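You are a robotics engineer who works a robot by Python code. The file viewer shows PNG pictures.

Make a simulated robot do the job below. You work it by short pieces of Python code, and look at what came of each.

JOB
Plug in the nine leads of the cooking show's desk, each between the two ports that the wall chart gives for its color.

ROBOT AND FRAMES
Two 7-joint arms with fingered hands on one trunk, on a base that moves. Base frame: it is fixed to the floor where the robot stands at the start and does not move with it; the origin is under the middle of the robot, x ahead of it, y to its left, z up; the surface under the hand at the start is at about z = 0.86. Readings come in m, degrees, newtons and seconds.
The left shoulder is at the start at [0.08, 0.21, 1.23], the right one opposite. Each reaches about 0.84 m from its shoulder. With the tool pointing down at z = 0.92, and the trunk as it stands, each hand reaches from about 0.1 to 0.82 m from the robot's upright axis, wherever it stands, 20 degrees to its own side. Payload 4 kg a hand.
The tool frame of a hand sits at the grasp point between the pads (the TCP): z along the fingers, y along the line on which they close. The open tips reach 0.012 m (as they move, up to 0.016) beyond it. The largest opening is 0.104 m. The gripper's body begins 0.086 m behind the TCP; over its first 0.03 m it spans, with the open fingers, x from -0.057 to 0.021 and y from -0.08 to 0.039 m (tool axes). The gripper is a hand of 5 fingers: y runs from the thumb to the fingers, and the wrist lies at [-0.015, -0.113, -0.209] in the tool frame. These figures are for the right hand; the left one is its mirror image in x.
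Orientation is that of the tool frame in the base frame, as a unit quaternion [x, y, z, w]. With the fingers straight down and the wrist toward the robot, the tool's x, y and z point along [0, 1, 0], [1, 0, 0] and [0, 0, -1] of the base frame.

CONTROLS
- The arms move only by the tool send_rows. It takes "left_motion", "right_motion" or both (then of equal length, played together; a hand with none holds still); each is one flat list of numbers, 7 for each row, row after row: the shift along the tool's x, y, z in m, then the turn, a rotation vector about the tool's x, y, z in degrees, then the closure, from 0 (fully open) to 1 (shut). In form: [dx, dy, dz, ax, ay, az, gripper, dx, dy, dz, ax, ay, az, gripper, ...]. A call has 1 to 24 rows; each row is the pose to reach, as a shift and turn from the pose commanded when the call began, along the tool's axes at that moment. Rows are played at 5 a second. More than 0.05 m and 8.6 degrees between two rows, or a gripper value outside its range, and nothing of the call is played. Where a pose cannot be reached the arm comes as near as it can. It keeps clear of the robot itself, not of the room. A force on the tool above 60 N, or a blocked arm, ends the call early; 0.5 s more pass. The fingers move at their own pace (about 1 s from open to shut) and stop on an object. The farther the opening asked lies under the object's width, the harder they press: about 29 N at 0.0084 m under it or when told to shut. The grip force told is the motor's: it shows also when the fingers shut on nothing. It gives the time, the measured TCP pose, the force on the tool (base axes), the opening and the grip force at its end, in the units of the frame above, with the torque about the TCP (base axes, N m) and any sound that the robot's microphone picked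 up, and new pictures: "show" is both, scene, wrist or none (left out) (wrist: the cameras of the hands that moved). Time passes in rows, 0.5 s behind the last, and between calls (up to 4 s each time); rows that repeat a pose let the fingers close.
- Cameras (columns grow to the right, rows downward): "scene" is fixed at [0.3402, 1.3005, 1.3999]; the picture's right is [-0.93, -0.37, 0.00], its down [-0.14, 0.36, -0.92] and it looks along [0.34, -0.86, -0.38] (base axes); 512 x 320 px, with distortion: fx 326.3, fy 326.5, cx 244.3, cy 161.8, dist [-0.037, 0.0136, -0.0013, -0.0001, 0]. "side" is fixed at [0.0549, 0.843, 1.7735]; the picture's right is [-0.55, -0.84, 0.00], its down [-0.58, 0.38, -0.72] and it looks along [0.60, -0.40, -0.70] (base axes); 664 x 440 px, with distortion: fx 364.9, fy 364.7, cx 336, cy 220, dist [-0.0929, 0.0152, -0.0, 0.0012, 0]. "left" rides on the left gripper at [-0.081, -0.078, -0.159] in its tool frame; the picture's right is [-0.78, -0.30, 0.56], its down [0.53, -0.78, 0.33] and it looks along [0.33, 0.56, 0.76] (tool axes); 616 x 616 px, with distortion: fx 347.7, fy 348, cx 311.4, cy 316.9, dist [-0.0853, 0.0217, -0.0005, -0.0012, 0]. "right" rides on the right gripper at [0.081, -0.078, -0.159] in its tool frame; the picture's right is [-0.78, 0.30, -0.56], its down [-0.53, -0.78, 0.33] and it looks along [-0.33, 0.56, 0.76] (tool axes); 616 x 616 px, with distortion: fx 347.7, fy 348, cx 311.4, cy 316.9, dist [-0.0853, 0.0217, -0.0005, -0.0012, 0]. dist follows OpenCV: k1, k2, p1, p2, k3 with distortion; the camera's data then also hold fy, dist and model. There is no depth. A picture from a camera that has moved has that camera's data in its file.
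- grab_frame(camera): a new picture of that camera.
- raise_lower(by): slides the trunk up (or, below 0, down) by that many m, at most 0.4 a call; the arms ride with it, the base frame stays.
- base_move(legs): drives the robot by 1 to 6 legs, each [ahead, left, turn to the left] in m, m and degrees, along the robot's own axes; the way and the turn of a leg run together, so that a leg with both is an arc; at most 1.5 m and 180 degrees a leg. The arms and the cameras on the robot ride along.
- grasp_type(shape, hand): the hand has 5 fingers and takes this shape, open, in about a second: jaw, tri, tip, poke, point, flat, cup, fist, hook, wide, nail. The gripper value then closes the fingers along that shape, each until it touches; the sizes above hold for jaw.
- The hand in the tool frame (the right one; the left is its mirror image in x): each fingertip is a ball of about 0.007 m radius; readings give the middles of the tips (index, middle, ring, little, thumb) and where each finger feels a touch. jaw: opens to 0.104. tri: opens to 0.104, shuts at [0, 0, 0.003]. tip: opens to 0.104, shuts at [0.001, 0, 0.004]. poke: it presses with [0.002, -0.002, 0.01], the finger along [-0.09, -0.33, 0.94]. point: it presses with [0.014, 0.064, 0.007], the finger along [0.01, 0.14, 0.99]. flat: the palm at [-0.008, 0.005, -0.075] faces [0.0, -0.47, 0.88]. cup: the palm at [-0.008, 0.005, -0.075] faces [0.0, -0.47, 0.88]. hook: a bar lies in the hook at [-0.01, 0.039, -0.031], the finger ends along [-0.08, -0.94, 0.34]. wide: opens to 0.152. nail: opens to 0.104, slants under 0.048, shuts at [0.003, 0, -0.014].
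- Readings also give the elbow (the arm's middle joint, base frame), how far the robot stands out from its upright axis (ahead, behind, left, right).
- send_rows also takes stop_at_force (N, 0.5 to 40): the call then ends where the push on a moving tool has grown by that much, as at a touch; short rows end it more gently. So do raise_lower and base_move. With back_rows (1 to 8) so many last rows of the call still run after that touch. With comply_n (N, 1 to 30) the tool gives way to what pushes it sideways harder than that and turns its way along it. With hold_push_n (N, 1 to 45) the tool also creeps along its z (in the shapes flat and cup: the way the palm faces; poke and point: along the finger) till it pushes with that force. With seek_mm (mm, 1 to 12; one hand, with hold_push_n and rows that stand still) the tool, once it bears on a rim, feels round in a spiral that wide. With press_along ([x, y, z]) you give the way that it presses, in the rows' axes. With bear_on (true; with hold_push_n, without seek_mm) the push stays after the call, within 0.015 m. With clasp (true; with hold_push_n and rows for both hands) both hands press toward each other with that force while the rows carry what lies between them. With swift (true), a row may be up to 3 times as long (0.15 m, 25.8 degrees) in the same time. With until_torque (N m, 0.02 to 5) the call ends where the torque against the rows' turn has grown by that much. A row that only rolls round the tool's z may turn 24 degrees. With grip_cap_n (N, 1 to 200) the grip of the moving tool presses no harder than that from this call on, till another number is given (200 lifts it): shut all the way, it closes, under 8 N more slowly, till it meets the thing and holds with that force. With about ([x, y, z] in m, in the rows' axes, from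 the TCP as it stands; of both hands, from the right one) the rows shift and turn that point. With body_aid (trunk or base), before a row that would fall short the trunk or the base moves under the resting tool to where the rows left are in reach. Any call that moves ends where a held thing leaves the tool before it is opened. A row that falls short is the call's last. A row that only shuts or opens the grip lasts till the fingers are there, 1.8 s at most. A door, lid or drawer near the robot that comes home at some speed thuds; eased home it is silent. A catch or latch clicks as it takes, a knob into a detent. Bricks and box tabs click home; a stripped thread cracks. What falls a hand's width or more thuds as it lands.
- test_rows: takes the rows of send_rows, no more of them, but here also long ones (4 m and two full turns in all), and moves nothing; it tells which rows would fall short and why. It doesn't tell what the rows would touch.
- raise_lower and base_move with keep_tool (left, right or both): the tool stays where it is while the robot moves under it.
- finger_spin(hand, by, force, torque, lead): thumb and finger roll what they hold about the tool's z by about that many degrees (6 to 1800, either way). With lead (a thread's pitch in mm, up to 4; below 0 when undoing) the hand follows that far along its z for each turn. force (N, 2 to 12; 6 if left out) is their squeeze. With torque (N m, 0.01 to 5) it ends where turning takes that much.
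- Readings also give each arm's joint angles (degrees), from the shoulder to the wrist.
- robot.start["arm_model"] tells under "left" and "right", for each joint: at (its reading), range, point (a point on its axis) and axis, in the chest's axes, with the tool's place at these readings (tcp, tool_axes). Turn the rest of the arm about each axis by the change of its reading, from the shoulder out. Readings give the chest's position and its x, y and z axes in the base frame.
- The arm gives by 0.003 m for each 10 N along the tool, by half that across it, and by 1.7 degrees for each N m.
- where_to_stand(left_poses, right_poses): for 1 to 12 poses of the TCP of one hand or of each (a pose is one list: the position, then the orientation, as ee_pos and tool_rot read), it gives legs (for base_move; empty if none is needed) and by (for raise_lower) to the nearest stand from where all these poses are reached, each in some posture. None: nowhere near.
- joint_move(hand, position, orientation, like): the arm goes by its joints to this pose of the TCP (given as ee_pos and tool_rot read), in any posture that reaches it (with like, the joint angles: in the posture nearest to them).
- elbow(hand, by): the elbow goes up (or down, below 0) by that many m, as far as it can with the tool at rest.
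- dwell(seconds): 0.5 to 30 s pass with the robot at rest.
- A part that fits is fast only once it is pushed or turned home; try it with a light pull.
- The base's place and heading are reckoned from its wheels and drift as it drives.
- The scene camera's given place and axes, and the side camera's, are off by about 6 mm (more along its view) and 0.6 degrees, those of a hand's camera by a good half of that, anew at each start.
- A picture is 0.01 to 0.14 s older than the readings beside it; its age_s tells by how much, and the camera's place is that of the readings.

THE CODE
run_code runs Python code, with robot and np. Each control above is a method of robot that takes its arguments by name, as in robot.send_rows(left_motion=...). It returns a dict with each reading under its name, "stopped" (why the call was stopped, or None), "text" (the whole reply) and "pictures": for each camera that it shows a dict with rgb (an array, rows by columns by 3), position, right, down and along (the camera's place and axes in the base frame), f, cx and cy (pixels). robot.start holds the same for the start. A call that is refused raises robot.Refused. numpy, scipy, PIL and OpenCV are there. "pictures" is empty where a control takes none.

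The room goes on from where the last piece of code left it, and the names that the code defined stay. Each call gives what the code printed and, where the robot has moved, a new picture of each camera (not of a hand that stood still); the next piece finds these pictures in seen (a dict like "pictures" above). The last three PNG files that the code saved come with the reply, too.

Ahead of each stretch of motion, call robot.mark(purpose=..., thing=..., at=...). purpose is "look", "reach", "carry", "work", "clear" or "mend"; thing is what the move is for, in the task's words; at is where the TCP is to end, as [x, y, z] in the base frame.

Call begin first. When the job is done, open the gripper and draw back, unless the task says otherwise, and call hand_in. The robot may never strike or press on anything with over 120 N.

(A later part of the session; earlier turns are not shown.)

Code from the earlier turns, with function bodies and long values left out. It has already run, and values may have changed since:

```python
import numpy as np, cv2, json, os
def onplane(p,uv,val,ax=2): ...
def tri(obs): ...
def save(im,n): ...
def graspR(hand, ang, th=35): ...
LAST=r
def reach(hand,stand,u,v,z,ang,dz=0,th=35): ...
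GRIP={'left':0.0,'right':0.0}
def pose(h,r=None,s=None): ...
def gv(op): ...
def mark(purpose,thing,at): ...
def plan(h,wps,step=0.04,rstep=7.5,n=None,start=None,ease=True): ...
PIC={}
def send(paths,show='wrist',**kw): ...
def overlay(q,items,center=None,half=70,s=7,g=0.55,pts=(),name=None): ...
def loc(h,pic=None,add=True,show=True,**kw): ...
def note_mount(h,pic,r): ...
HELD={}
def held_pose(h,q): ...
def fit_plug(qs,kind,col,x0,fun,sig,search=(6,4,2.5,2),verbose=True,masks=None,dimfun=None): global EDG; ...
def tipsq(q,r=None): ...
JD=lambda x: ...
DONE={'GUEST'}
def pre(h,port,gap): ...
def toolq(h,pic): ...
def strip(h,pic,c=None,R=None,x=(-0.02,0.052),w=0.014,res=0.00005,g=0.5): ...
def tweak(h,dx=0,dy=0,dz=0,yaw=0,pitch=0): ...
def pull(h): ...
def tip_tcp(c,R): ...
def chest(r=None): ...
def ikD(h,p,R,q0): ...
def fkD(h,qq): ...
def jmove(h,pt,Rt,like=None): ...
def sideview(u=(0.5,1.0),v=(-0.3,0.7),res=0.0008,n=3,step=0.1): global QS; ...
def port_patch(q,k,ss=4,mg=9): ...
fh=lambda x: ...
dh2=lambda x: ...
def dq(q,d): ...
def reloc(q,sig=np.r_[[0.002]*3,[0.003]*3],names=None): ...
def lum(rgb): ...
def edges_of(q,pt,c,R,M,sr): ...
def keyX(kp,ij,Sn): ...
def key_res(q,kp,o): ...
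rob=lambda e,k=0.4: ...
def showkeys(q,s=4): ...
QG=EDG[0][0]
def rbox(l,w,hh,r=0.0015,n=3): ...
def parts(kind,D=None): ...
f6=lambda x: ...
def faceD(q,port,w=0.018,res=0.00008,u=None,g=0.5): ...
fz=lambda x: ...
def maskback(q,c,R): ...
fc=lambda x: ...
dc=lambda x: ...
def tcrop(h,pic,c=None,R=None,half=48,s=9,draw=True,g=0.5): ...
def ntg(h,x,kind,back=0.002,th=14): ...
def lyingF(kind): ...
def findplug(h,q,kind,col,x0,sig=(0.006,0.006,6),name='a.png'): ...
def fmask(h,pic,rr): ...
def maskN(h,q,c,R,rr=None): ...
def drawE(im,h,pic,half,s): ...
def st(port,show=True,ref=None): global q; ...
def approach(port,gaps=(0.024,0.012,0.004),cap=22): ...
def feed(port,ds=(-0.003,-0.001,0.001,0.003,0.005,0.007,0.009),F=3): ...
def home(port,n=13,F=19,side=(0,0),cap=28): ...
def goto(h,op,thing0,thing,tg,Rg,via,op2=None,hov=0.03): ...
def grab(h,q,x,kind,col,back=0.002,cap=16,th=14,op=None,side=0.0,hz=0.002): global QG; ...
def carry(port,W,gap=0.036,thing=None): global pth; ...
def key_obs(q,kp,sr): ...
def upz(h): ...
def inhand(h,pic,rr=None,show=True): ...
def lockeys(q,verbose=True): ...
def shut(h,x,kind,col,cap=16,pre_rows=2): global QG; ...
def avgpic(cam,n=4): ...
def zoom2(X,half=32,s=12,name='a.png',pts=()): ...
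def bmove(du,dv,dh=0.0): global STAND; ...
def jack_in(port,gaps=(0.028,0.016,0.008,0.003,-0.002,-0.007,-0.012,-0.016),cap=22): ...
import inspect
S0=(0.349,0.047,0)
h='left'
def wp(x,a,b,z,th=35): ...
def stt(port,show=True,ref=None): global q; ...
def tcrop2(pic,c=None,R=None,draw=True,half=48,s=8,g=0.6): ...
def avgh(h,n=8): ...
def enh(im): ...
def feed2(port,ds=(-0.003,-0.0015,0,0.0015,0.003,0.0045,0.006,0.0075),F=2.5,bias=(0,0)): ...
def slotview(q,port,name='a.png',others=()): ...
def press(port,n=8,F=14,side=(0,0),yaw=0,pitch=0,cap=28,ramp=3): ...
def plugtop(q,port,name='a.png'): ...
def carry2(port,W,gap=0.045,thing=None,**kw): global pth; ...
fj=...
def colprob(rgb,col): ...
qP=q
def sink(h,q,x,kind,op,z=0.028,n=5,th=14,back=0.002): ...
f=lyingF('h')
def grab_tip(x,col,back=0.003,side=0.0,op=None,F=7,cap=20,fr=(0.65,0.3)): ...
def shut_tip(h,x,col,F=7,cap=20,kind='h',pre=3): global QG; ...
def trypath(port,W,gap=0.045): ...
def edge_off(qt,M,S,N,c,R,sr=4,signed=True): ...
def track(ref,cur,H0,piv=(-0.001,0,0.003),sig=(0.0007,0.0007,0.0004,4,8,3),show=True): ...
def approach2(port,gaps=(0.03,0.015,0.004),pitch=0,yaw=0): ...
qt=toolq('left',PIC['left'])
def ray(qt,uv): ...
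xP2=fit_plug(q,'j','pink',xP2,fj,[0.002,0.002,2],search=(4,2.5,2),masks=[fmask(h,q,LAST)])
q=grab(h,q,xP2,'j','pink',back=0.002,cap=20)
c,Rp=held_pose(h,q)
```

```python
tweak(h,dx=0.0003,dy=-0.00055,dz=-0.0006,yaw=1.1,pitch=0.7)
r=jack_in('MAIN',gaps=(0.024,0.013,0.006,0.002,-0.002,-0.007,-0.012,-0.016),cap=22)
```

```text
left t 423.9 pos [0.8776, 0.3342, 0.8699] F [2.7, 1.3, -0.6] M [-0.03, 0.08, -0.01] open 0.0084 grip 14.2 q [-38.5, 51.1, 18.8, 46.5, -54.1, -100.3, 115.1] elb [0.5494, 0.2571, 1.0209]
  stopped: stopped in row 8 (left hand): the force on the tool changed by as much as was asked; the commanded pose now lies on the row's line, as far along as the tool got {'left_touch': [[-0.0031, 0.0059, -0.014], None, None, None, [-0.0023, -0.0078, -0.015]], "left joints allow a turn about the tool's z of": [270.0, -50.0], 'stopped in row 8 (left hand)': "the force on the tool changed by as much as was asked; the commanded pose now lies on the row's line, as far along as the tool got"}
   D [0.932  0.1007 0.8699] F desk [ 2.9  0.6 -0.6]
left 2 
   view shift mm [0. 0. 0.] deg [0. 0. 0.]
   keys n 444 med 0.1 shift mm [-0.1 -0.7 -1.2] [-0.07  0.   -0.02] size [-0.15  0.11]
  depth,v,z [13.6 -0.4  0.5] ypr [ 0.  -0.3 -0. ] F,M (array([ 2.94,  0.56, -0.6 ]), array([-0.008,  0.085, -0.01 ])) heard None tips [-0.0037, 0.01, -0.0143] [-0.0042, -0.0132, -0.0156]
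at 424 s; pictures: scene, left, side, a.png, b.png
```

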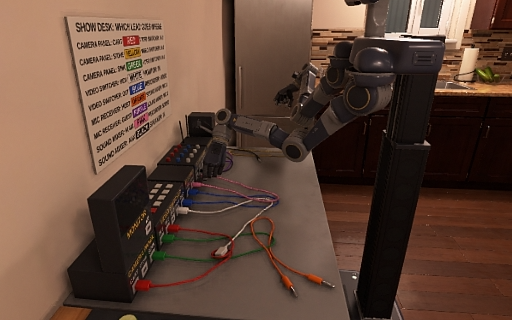

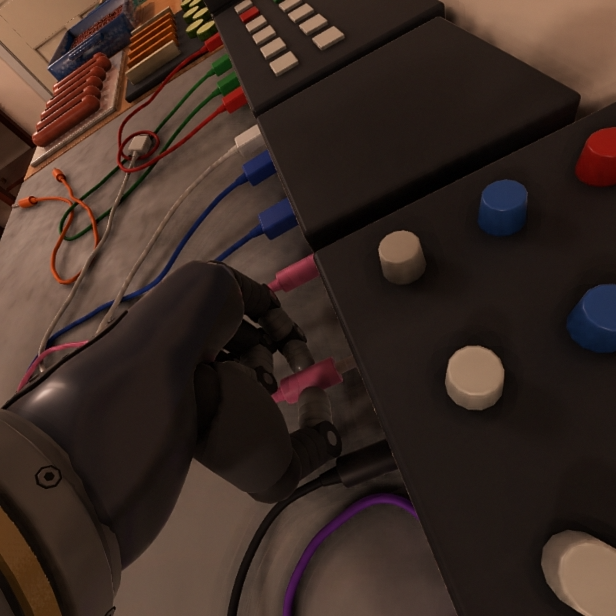

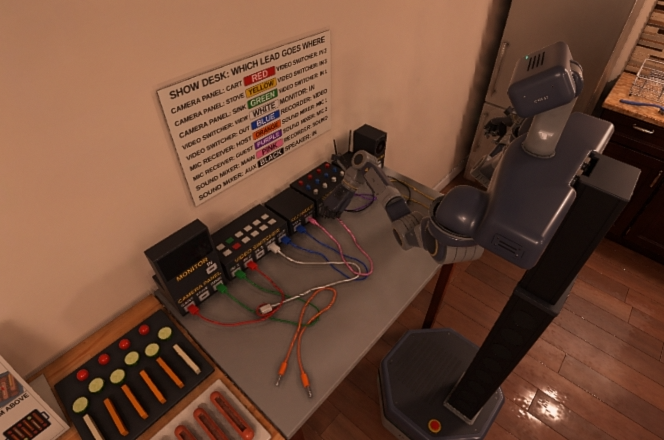

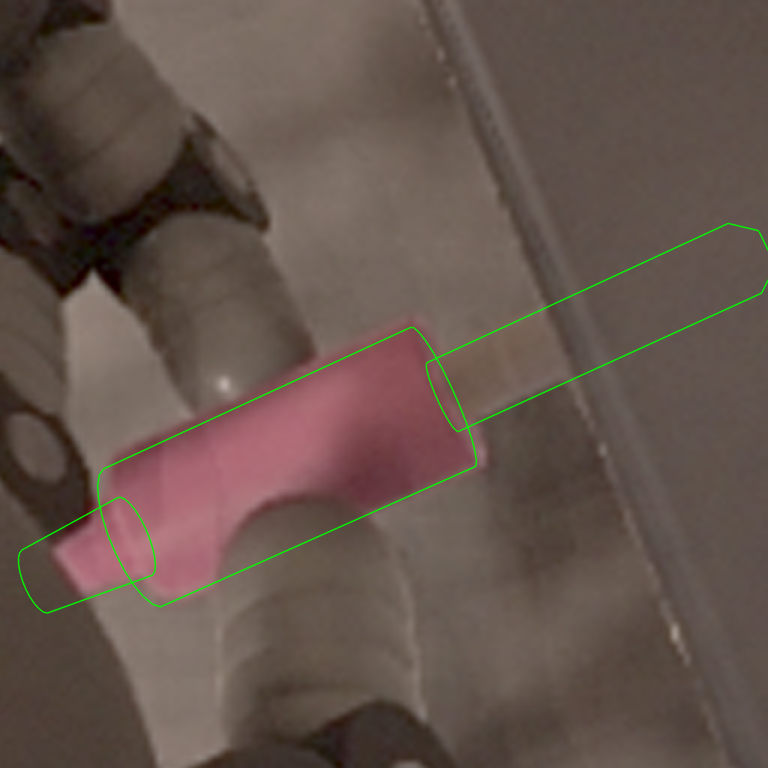

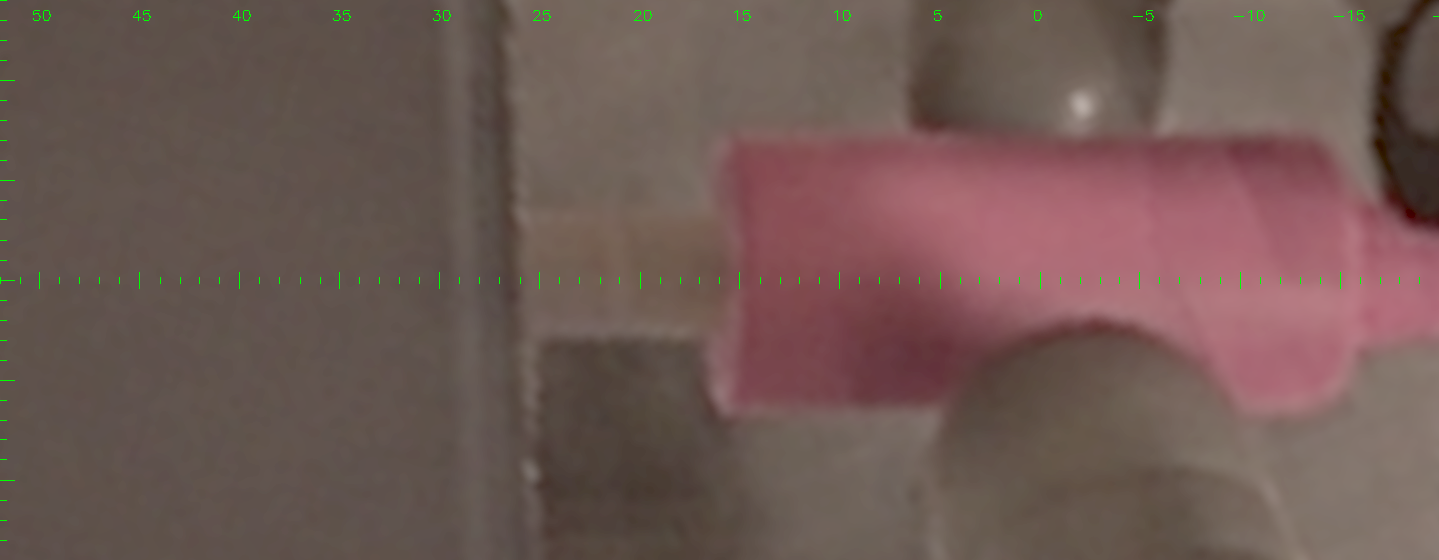

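```python
r=home('MAIN',n=18,F=19,side=(0.0003,0.0005))
if r.get('heard')=='snap':
    r=pull(h)
fj=lyingF('j')
xK=fit_plug(qP,'j','black',[0.757,-0.15,106],fj,[0.01,0.01,8],search=(9,6,4,2.5,2))
xY1=fit_plug(qP,'r','yellow',[0.62,-0.181,175],f,[0.01,0.01,8],search=(9,6,4,2.5,2))
overlay(qP,[('j',)+fj(xK)],half=60,s=6,name='b.png'); overlay(qP,[('h',)+f(xY1)],half=60,s=6,name='c.png');
```

```text
left t 427.6 pos [0.8949, 0.3397, 0.8704] F [-17.2, -5.3, -0.3] M [0.05, -0.29, 0.06] open 0.0075 grip 28.1 q [-35.5, 56.0, 18.4, 37.1, -54.2, -97.4, 117.5] elb [0.5707, 0.2644, 1.0414]
  stopped: None {'left_mean force': [-11.48, -4.24, 0.01], 'left_touch': [[-0.0032, 0.0058, -0.0134], None, None, None, [-0.001, -0.0073, -0.0162]], 'right_mean force': [-0.02, -0.07, -0.04], "left joints allow a turn about the tool's z of": [230.0, -30.0], 'heard': 'snap'}
   D [0.9501 0.1015 0.8704] F desk [-18.   -0.7  -0.3]
left 2 
   view shift mm [0. 0. 0.] deg [0. 0. 0.]
   keys n 525 med 0.09 shift mm [0.1 0.  0.5] [ 0.01 -0.02 -0.  ] size [-0.25  0.13]
  depth,v,z [33.  -0.4 -0.4] ypr [ 0.5 -0.   0.1] F,M (array([-12.19,  -1.12,   0.01]), array([-0.027, -0.293,  0.06 ])) heard snap tips [-0.0038, 0.0096, -0.014] [-0.0008, -0.012, -0.0161]
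left t 429.2 pos [0.8926, 0.3392, 0.8695] F [6.3, 0.4, -1.3] M [0.02, 0.1, 0.02] open 0.007 grip 28.1 q [-36.6, 54.0, 18.4, 41.3, -54.1, -98.4, 116.2] elb [0.5649, 0.2639, 1.0351]
  stopped: None {'left_mean force': [1.96, -0.91, -0.62], 'left_touch': [[-0.0044, 0.0064, -0.0143], None, None, None, [-0.0032, -0.0075, -0.0148]], 'right_mean force': [-0.1, -0.08, 0.1], "left joints allow a turn about the tool's z of": [240.0, -40.0]}
   D [0.9477 0.1016 0.8695] F desk [ 6.2 -1.2 -1.3]
pull [ 6.19 -1.25 -1.3 ] moved mm -2.4
black fit [  0.7553  -0.1442 108.4732] n 78 inl 76 med px 0.26
yellow fit [  0.6194  -0.1859 173.6498] n 37 inl 22 med px 0.48
crop origin 318 233 scale 6
crop origin 503 347 scale 6
at 429 s; pictures: scene, left, side, a.png, b.png, c.png
```

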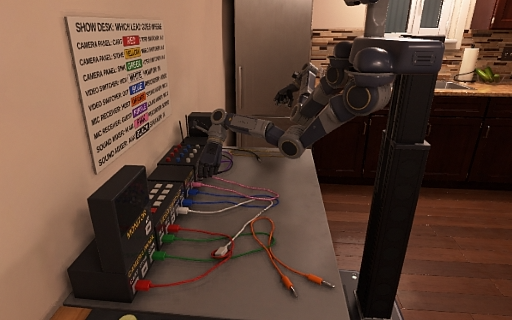

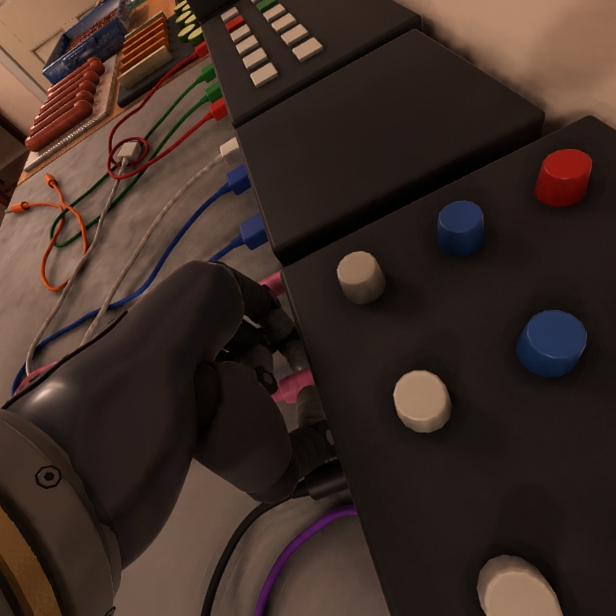

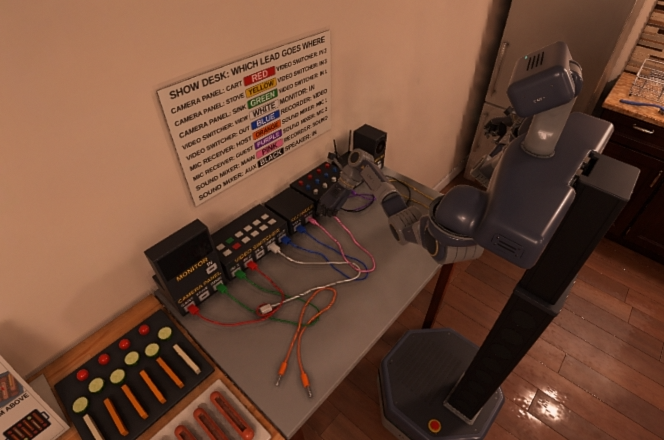

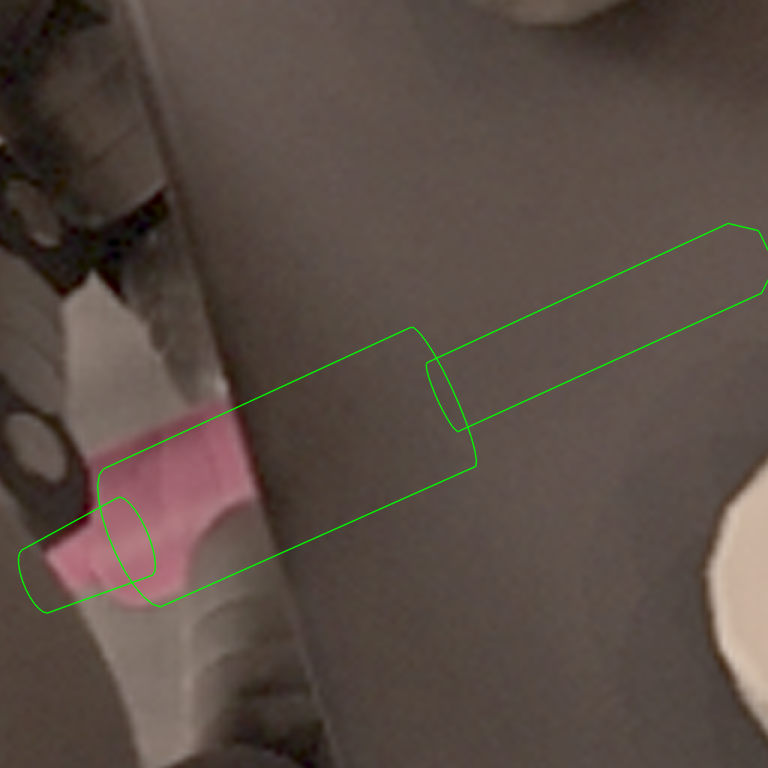

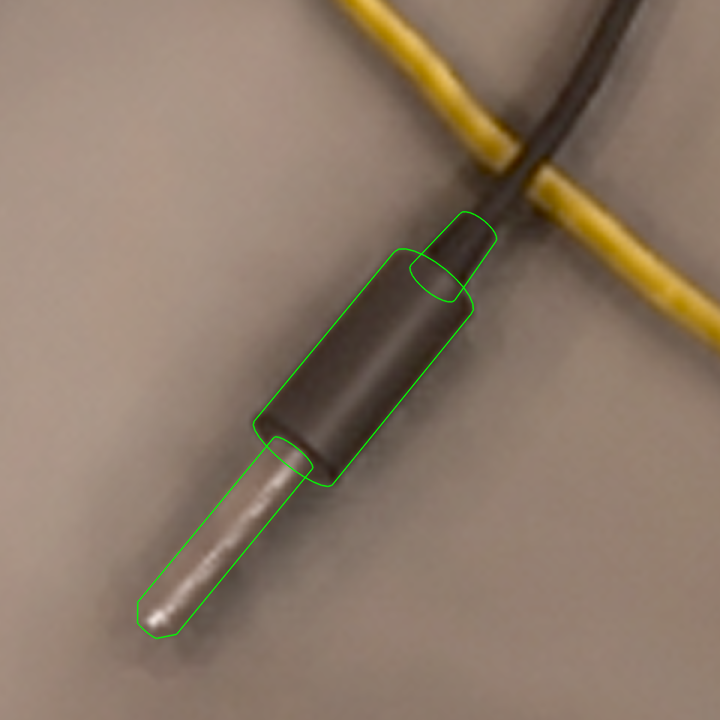

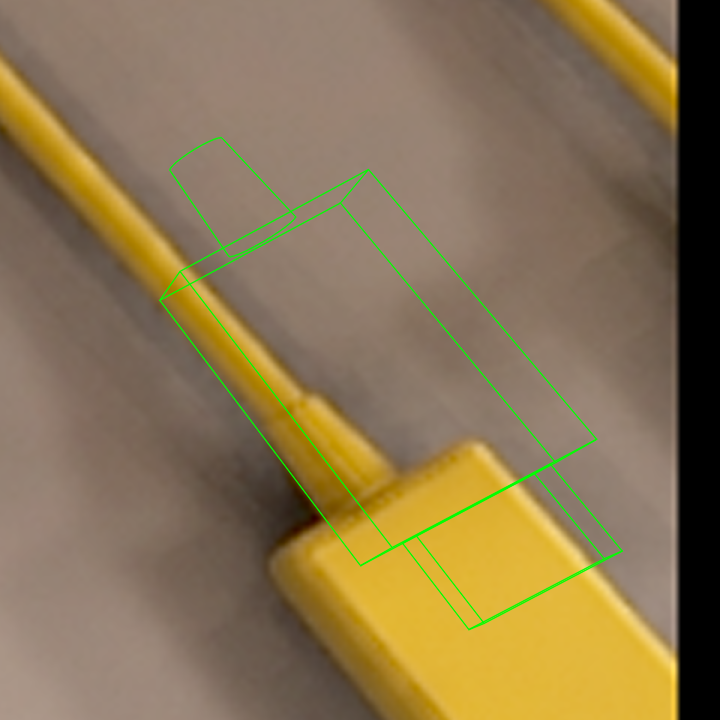

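```python
DONE.add('MAIN')
xY1=fit_plug(qP,'r','yellow',[0.593,-0.177,175],f,[0.01,0.01,8],search=(9,6,4,2.5,2))
for th in (20,28,35): print(th,[reach('left',S0,0.594,-0.177,0.872,a,dz=-0.005,th=th) for a in (-185,-160,-130)],[reach('left',S0,u_,v_,z_,a,dz=-0.005,th=th) for u_,v_,z_,a in ((0.62,0.0,0.93,-140),(0.65,0.15,0.93,-100),(0.70,0.3,0.94,-50),(0.75,0.38,0.93,-20))])
print([reach('right',S0,u_,v_,z_,a,dz=-0.005,th=14) for u_,v_,z_,a in ((0.755,-0.144,0.853,108),(0.755,-0.144,0.90,108),(0.745,-0.25,0.94,75),(0.72,-0.40,0.95,35),(0.74,-0.40,0.95,35),(0.79,-0.33,0.92,10),(0.883,-0.242,0.87,0),(0.95,-0.242,0.87,0))])
```

```text
yellow fit [  0.5947  -0.1799 177.3438] n 100 inl 76 med px 0.28
20 [43, 46, 44] [21, 6, 6, 20]
28 [41, 47, 47] [21, 8, 6, 17]
35 [39, 47, 48] [21, 12, 8, 16]
[28, 19, 17, 20, 21, 30, 36, 39]
at 429 s; pictures: none, as the robot has not moved
```

```python
h='left'; p,R=pose(h); g=gv(0.021)
mark('clear','pink lead',p+[-0.008,0,0.024])
GRIP[h]=g; send({h:[(p,R,g),(p,R,g),(p+[-0.001,0,0.007],R,g),(p+[-0.008,0,0.024],R,g)]},show=None)
tg,Rg=ntg('right',xK,'j')
mark('reach','black lead',tg)
pr=plan('right',[(np.array([0.70,-0.38,0.975]),graspR('right',82,14),gv(0.021)),(tg+[0,0,0.032],Rg,gv(0.021))])
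pl=plan('left',[(np.array([0.88,0.11,0.96]),graspR('left',-15,17),gv(0.03)),(np.array([0.77,0.14,0.985]),graspR('left',-85,26),gv(0.03))])
print(len(pr),len(pl))
n=max(len(pr),len(pl))
pr=plan('right',[(np.array([0.70,-0.38,0.975]),graspR('right',82,14),gv(0.021)),(tg+[0,0,0.032],Rg,gv(0.021))],n=n+1)
r=send({'left':pl,'right':pr}); h='right'; note_mount(h,PIC[h],r); q=lockeys(loc(h))
xK=fit_plug(q,'j','black',xK,fj,[0.004,0.004,4],search=(6,4,2.5,2),masks=[fmask(h,q,LAST)])
overlay(q,[('j',)+fj(xK)],half=80,s=6,name='a.png',pts=tipsq(q));
```

```text
left t 432.2 pos [0.8834, 0.3388, 0.8954] F [0.1, 0.2, -0.3] M [-0.01, -0.01, -0.02] open 0.0234 grip 0.1 q [-37.5, 53.6, 17.9, 46.7, -54.4, -102.3, 112.9] elb [0.563, 0.2615, 1.0304]
  stopped: None {"left joints allow a turn about the tool's z of": [260.0, -50.0]}
   D [0.9388 0.1036 0.8954] err mm [-1.   2.   1.9] deg [-0.   0.   0.1] rows 4
13 13
left t 436.1 pos [0.7113, 0.3286, 0.9847] F [0.3, 0.2, -0.3] M [0.01, 0.02, 0.0] open 0.0294 grip 0.0 q [-28.3, 11.8, 24.2, 128.6, 9.9, -97.5, 22.5] elb [0.3928, 0.3357, 0.9269]
  stopped: None {"left joints allow a turn about the tool's z of": [230.0, -210.0], "right joints allow a turn about the tool's z of": [80.0, -190.0]}
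   D [0.7699 0.1384 0.9847] err mm [-0.1 -1.6 -0.3] deg [0.2 0.  0.1] rows 14
right t 436.1 pos [0.7737, 0.0539, 0.8839] F [-0.5, 0.0, 0.0] M [-0.01, -0.01, 0.0] open 0.021 grip 0.2 q [28.6, 4.1, -12.2, 114.4, 31.2, -91.6, -22.2] elb [0.4596, -0.0594, 0.9227]
  stopped: None {"left joints allow a turn about the tool's z of": [230.0, -210.0], "right joints allow a turn about the tool's z of": [80.0, -190.0]}
   D [ 0.759  -0.1431  0.8839] err mm [ 2.   1.2 -0.1] deg [-0.2 -0.3 -0.2] rows 14
right 2 MIC1(0.8,-0.3|0.99) HOST(0.4,-0.4|0.95) SPK(0.0,-0.7|0.99)
   view shift mm [-1.2  0.   0.3] deg [-0.03  0.   -0.03]
black fit [  0.7562  -0.1456 109.6446] n 74 inl 63 med px 0.25
crop origin 216 307 scale 6
at 436 s; pictures: scene, right, left, side, a.png
```

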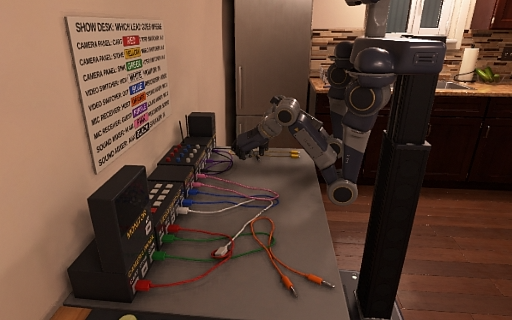

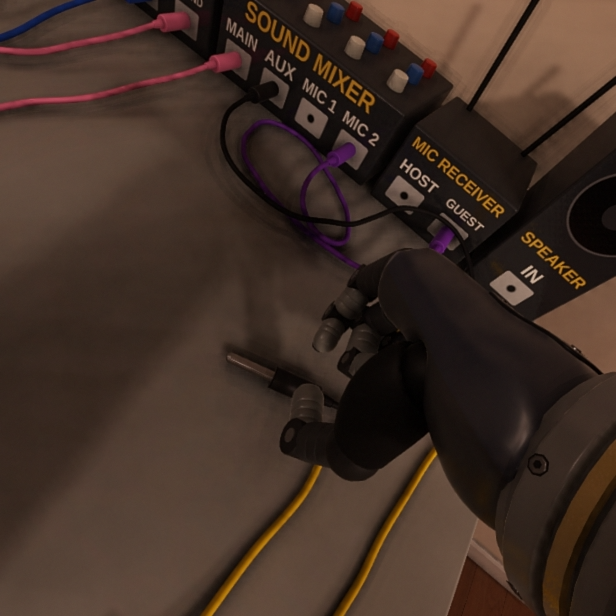

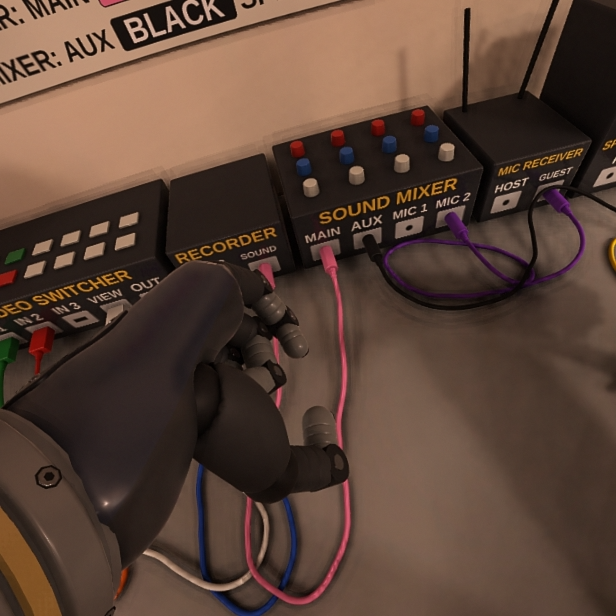

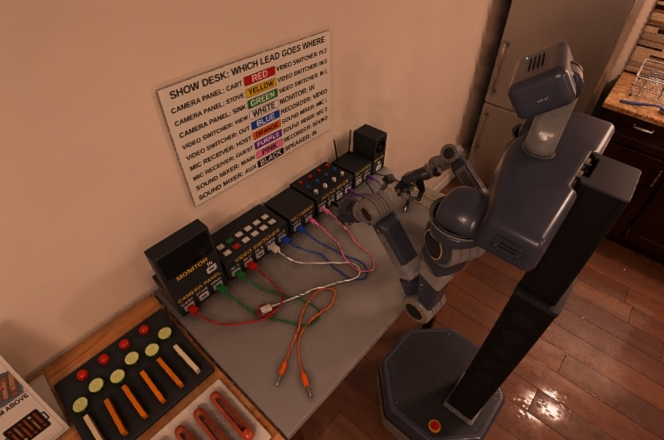

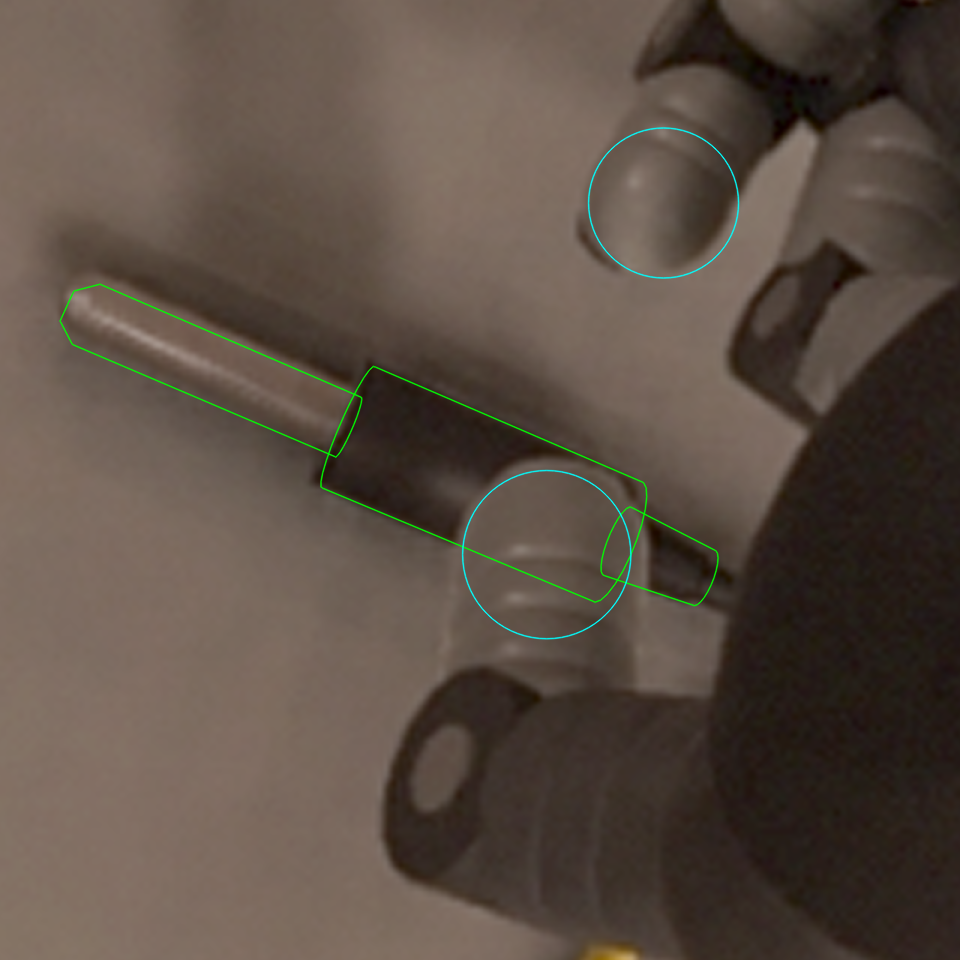

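```python
xK[2]=109
q=grab(h,q,xK,'j','black',back=0.002,cap=20)
print(LAST.get('right_touch'),LAST['right_fingertips'],upz(h)); save(strip(h,q),'b.png')
```

```text
right t 437.2 pos [0.7739, 0.0521, 0.8542] F [0.0, 1.0, 0.3] M [-0.02, 0.01, 0.0] open 0.021 grip 0.1 q [29.0, 1.5, -11.6, 110.4, 31.7, -87.1, -26.9] elb [0.442, -0.0545, 0.9239]
  stopped: None {"right joints allow a turn about the tool's z of": [90.0, -190.0]}
   D [ 0.7587 -0.1449  0.8542] F desk [0.3 1.  0.3]
right t 438.7 pos [0.7722, 0.0523, 0.8518] F [-0.9, -0.3, 1.1] M [-0.04, 0.02, 0.01] open 0.0106 grip 8.4 q [28.9, 1.1, -11.6, 110.3, 31.6, -86.7, -27.1] elb [0.4409, -0.0495, 0.9241]
  stopped: None {'left_mean force': [0.1, 0.31, -0.17], 'right_mean force': [0.05, 0.1, 2.3], 'right_touch': [[0.0031, 0.0066, -0.0157], None, None, None, [0.0034, -0.0087, -0.016]], "right joints allow a turn about the tool's z of": [90.0, -190.0]}
   D [ 0.7571 -0.1443  0.8518] tips [0.0034, 0.0096, -0.0152] [0.0026, -0.0133, -0.0172]
right 2 MIC1(1.8,0.1|0.99) SPK(2.0,0.3|0.99)
   view shift mm [-0.4  1.  -0.5] deg [ 0.01 -0.06 -0.01]
black fit [  0.7573  -0.1453 110.5508] n 58 inl 45 med px 0.29
in hand: centre [  2.7   0.4 -14.3] skew yaw,pitch(-up),roll [1.5 0.2 0. ]
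[[0.0031, 0.0066, -0.0157], None, None, None, [0.0034, -0.0087, -0.016]] [[0.0034, 0.0096, -0.0152], [-0.0081, -0.0038, -0.05], [-0.025, -0.0075, -0.0573], [-0.0358, -0.0073, -0.0643], [0.0026, -0.0133, -0.0172]] 0.014572535517513084
at 439 s; pictures: scene, right, side, a.png, b.png
```

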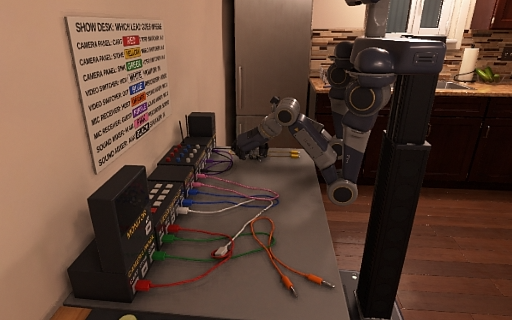

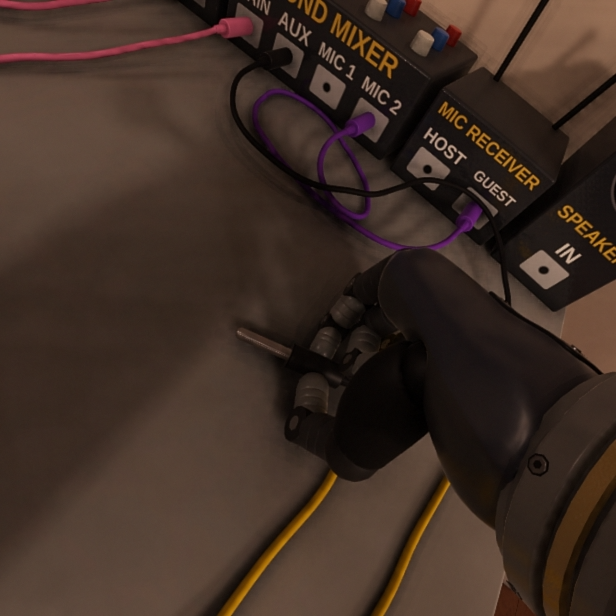

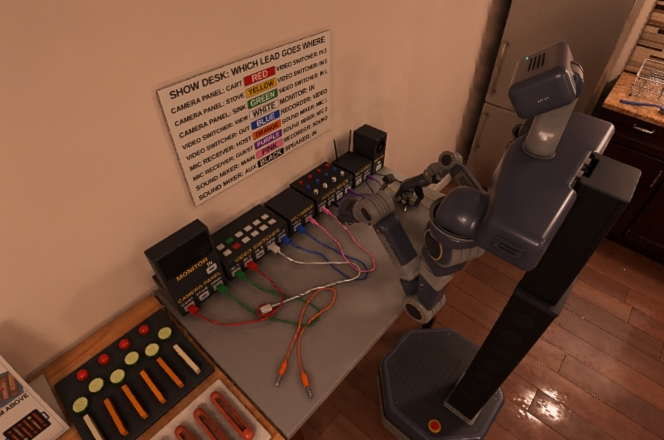

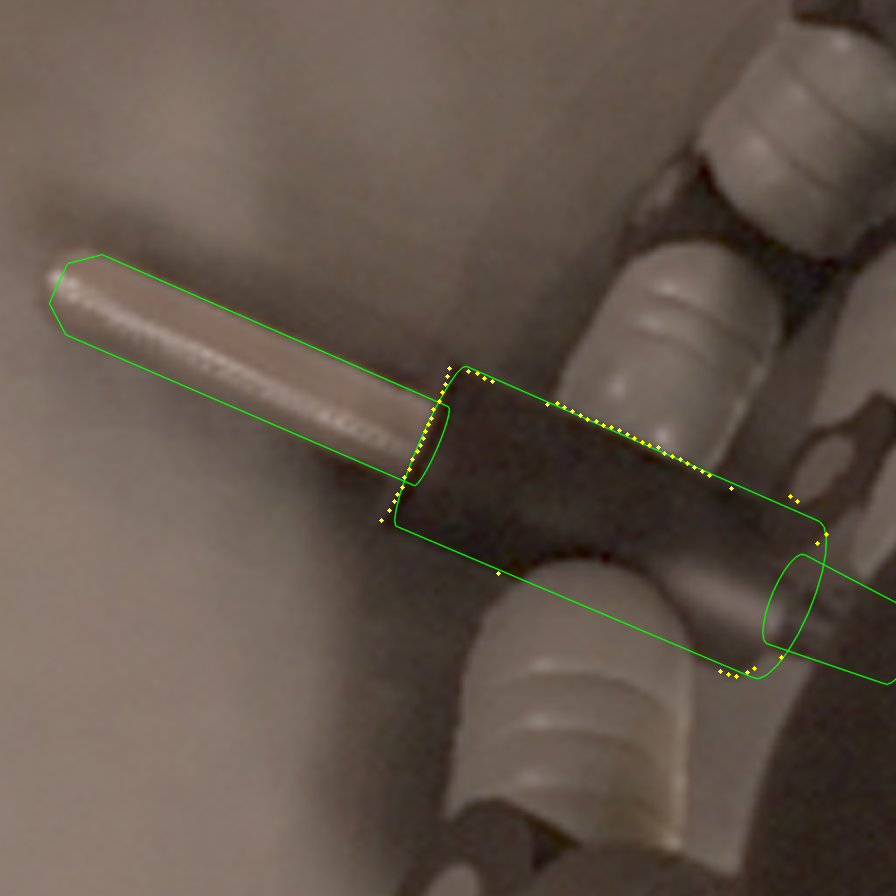

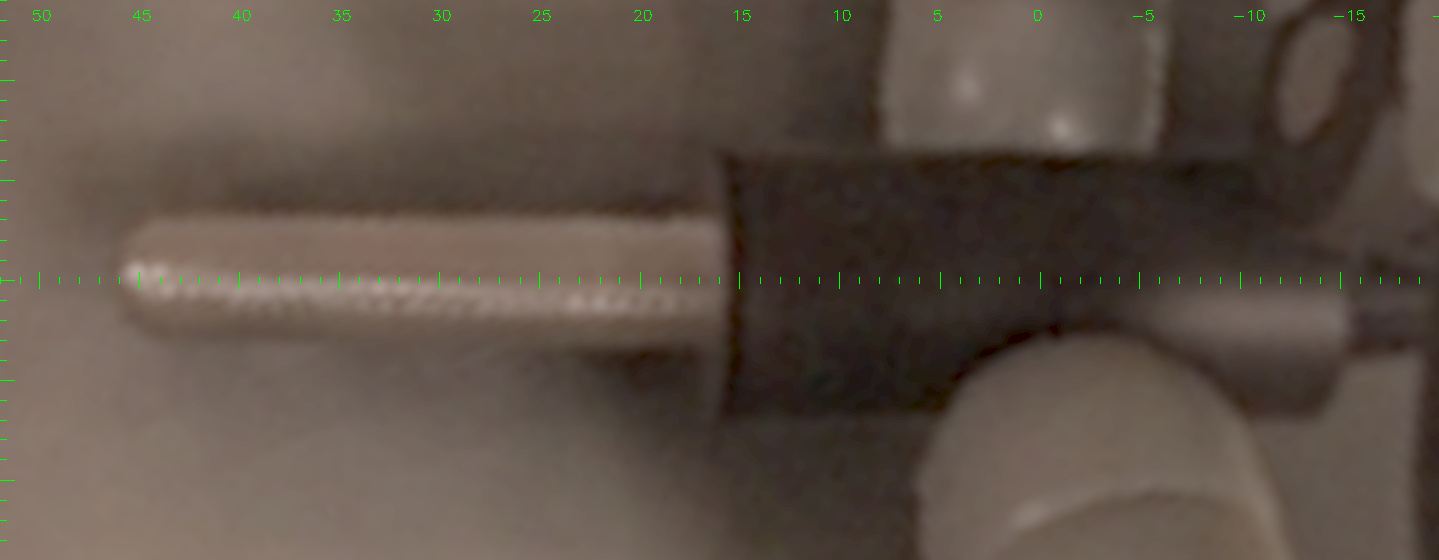

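```python
c,Rp=held_pose(h,q); H0={k:(v.copy() if hasattr(v,'copy') else v) for k,v in HELD[h].items()}
W=[(c+[0,0,0.010],110),(c+[0,-0.008,0.04],106),((0.74,-0.25,0.955),78),((0.72,-0.39,0.965),38),((0.785,-0.315,0.93),10)]
r=trypath('SPK',W,0.036)
if 'every row' in r['text']:
    r=carry('SPK',W,gap=0.036)
    avgh(h,4); st('SPK'); save(np.vstack([strip(h,QG),strip(h,PIC[h])]),'c.png'); print(LAST.get('right_touch'))
```

```text
19
every row is in reach
right fingertips at the last pose, as now bent (base frame): [[0.924, -0.019, 0.884], [0.901, -0.011, 0.916], [0.882, -0.011, 0.919], [0.87, -0.013, 0.922], [0.917, 0.003, 0.886]]
right t 443.0 pos [0.9203, -0.0098, 0.869] F [0.1, -0.4, 0.8] M [0.01, 0.0, 0.01] open 0.0078 grip 9.3 q [5.0, 28.3, -15.9, 82.2, -32.2, -101.3, 96.2] elb [0.5807, -0.0357, 0.9512]
  stopped: None {'right_touch': [[0.0033, 0.0058, -0.0144], None, None, None, [0.0028, -0.0079, -0.0148]], "right joints allow a turn about the tool's z of": [110.0, -280.0]}
   D [ 0.884  -0.2426  0.869 ] err mm [-0.4 -1.1  0.6] deg [-0.  0.  0.] rows 19
right 2 SPK(-2.7,-0.8|0.98)
   view shift mm [-1.2 -0.3 -0.1] deg [-0.01  0.03 -0.  ]
  depth,v,z [-35.1   0.7   1.1] ypr [-0.1 -0.  -0.1] F,M (array([-0.01, -0.41,  0.8 ]), array([ 0.01 , -0.003,  0.01 ])) heard None tips [0.0027, 0.0101, -0.0142] [0.0028, -0.0125, -0.0161]
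right 2 SPK(-2.7,-0.8|0.98)
   view shift mm [-1.2 -0.3 -0.1] deg [-0.01  0.03 -0.  ]
  depth,v,z [-35.1   0.7   1.1] ypr [-0.1 -0.  -0.1] F,M (array([-0.01, -0.41,  0.8 ]), array([ 0.01 , -0.003,  0.01 ])) heard None tips [0.0027, 0.0101, -0.0142] [0.0028, -0.0125, -0.0161]
[[0.0033, 0.0058, -0.0144], None, None, None, [0.0028, -0.0079, -0.0148]]
at 443 s; pictures: scene, right, side, b.png, a.png, c.png
```

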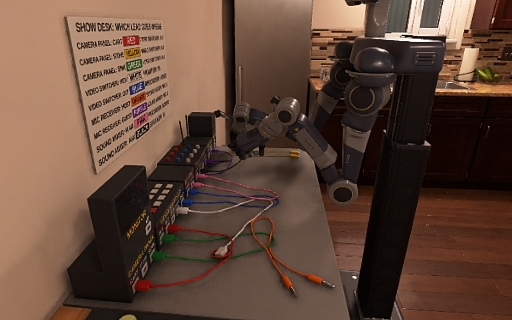

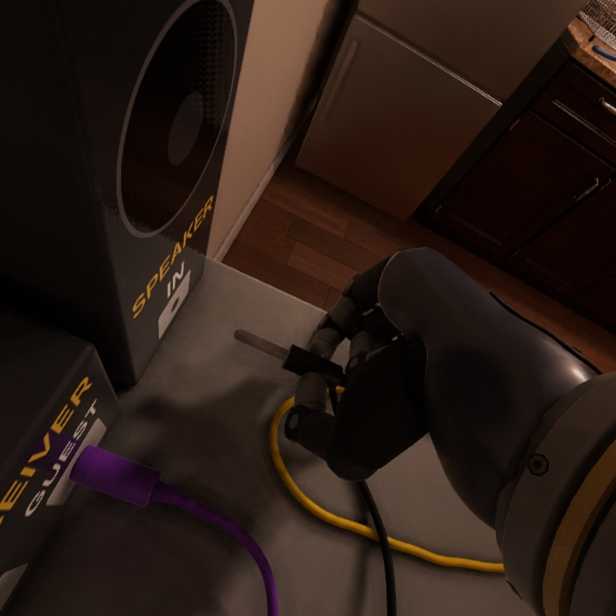

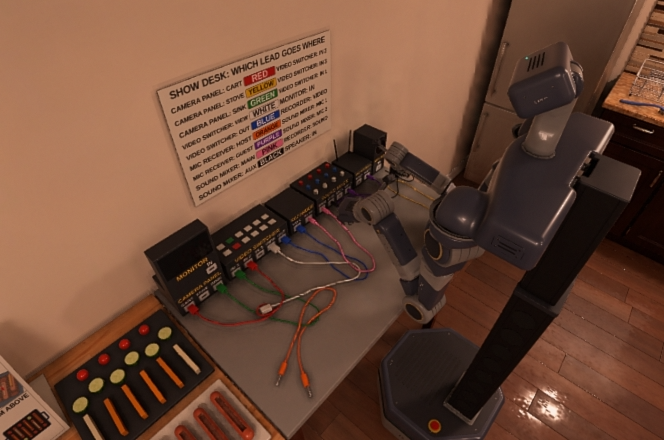

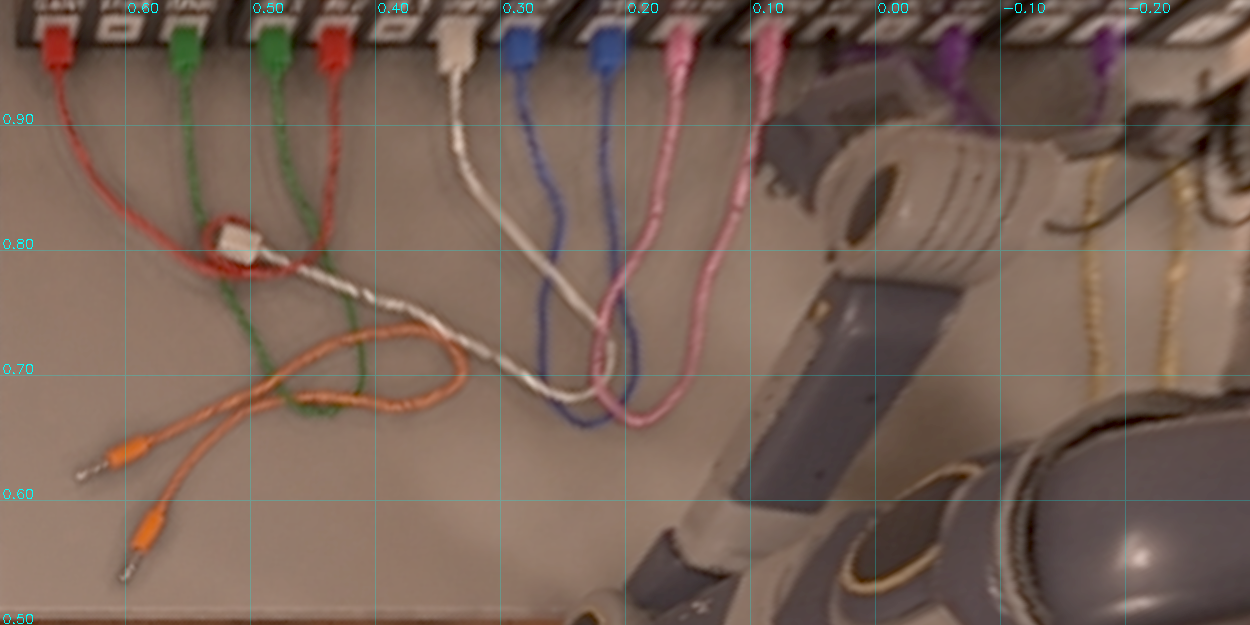

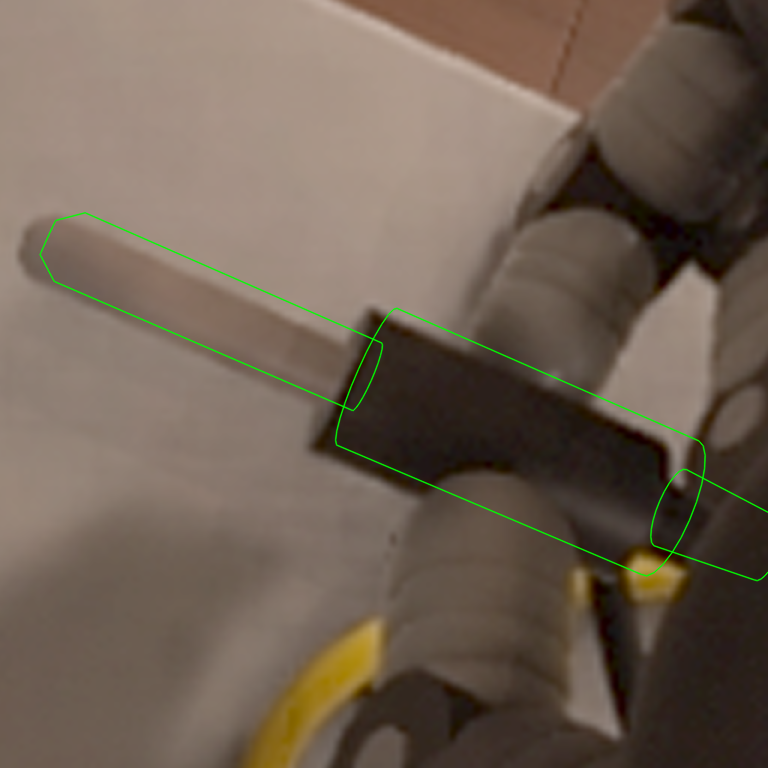

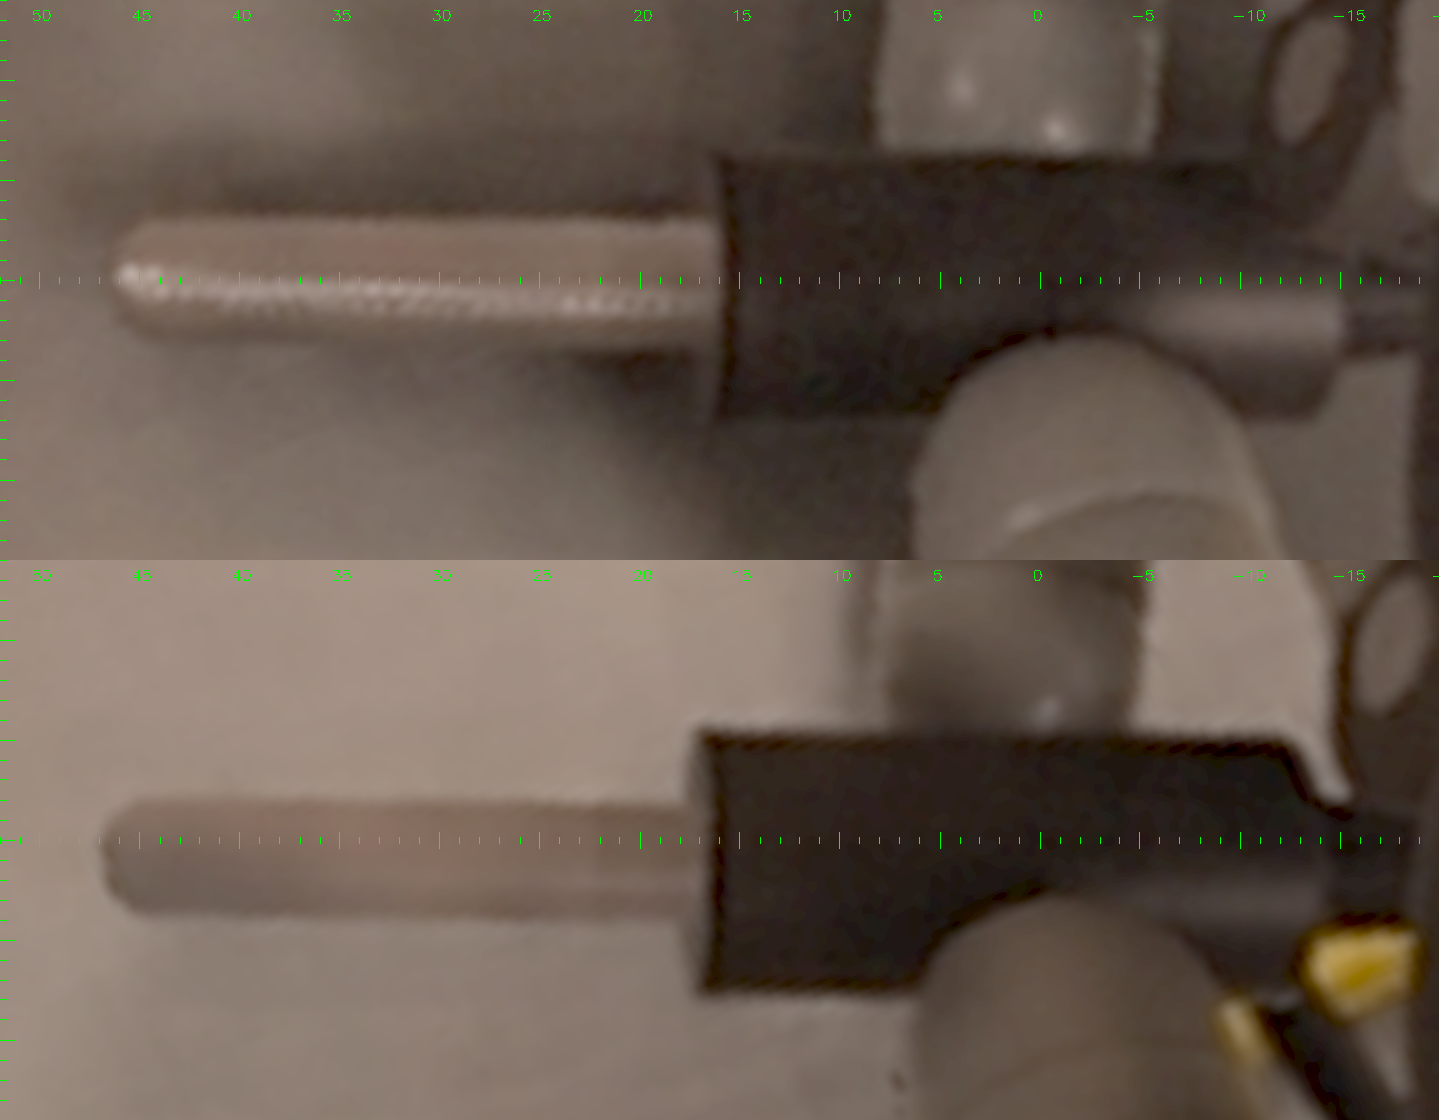

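```python
tweak(h,dx=0.0015,dy=0.0005,dz=-0.0018,yaw=-0.4,pitch=0.7)
save(strip(h,PIC[h]),'c.png')
r=jack_in('SPK',gaps=(0.024,0.013,0.006,0.002,-0.002,-0.007,-0.012,-0.016),cap=22)
```

```text
right t 445.3 pos [0.9545, -0.0014, 0.8678] F [0.0, 0.5, -0.1] M [-0.05, 0.0, 0.01] open 0.0075 grip 14.1 q [3.9, 34.6, -14.9, 72.9, -30.8, -99.0, 96.7] elb [0.6099, -0.0316, 0.9671]
  stopped: stopped in row 7 (right hand): the force on the tool changed by as much as was asked; the commanded pose now lies on the row's line, as far along as the tool got {'right_touch': [[0.003, 0.0067, -0.013], None, None, None, [0.0018, -0.0077, -0.0148]], "right joints allow a turn about the tool's z of": [90.0, -270.0], 'stopped in row 7 (right hand)': "the force on the tool changed by as much as was asked; the commanded pose now lies on the row's line, as far along as the tool got"}
   D [ 0.9192 -0.2434  0.8678] F desk [ 0.1  0.5 -0.1]
right 2 
   view shift mm [0. 0. 0.] deg [0. 0. 0.]
  depth,v,z [ 0.9 -0.8 -1.5] ypr [ 0.1  0.2 -0. ] F,M (array([ 0.13,  0.48, -0.1 ]), array([-0.048,  0.013,  0.01 ])) heard None tips [0.0027, 0.0101, -0.0142] [0.0028, -0.0125, -0.0161]
at 445 s; pictures: scene, right, side, c.png, a.png, b.png
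```

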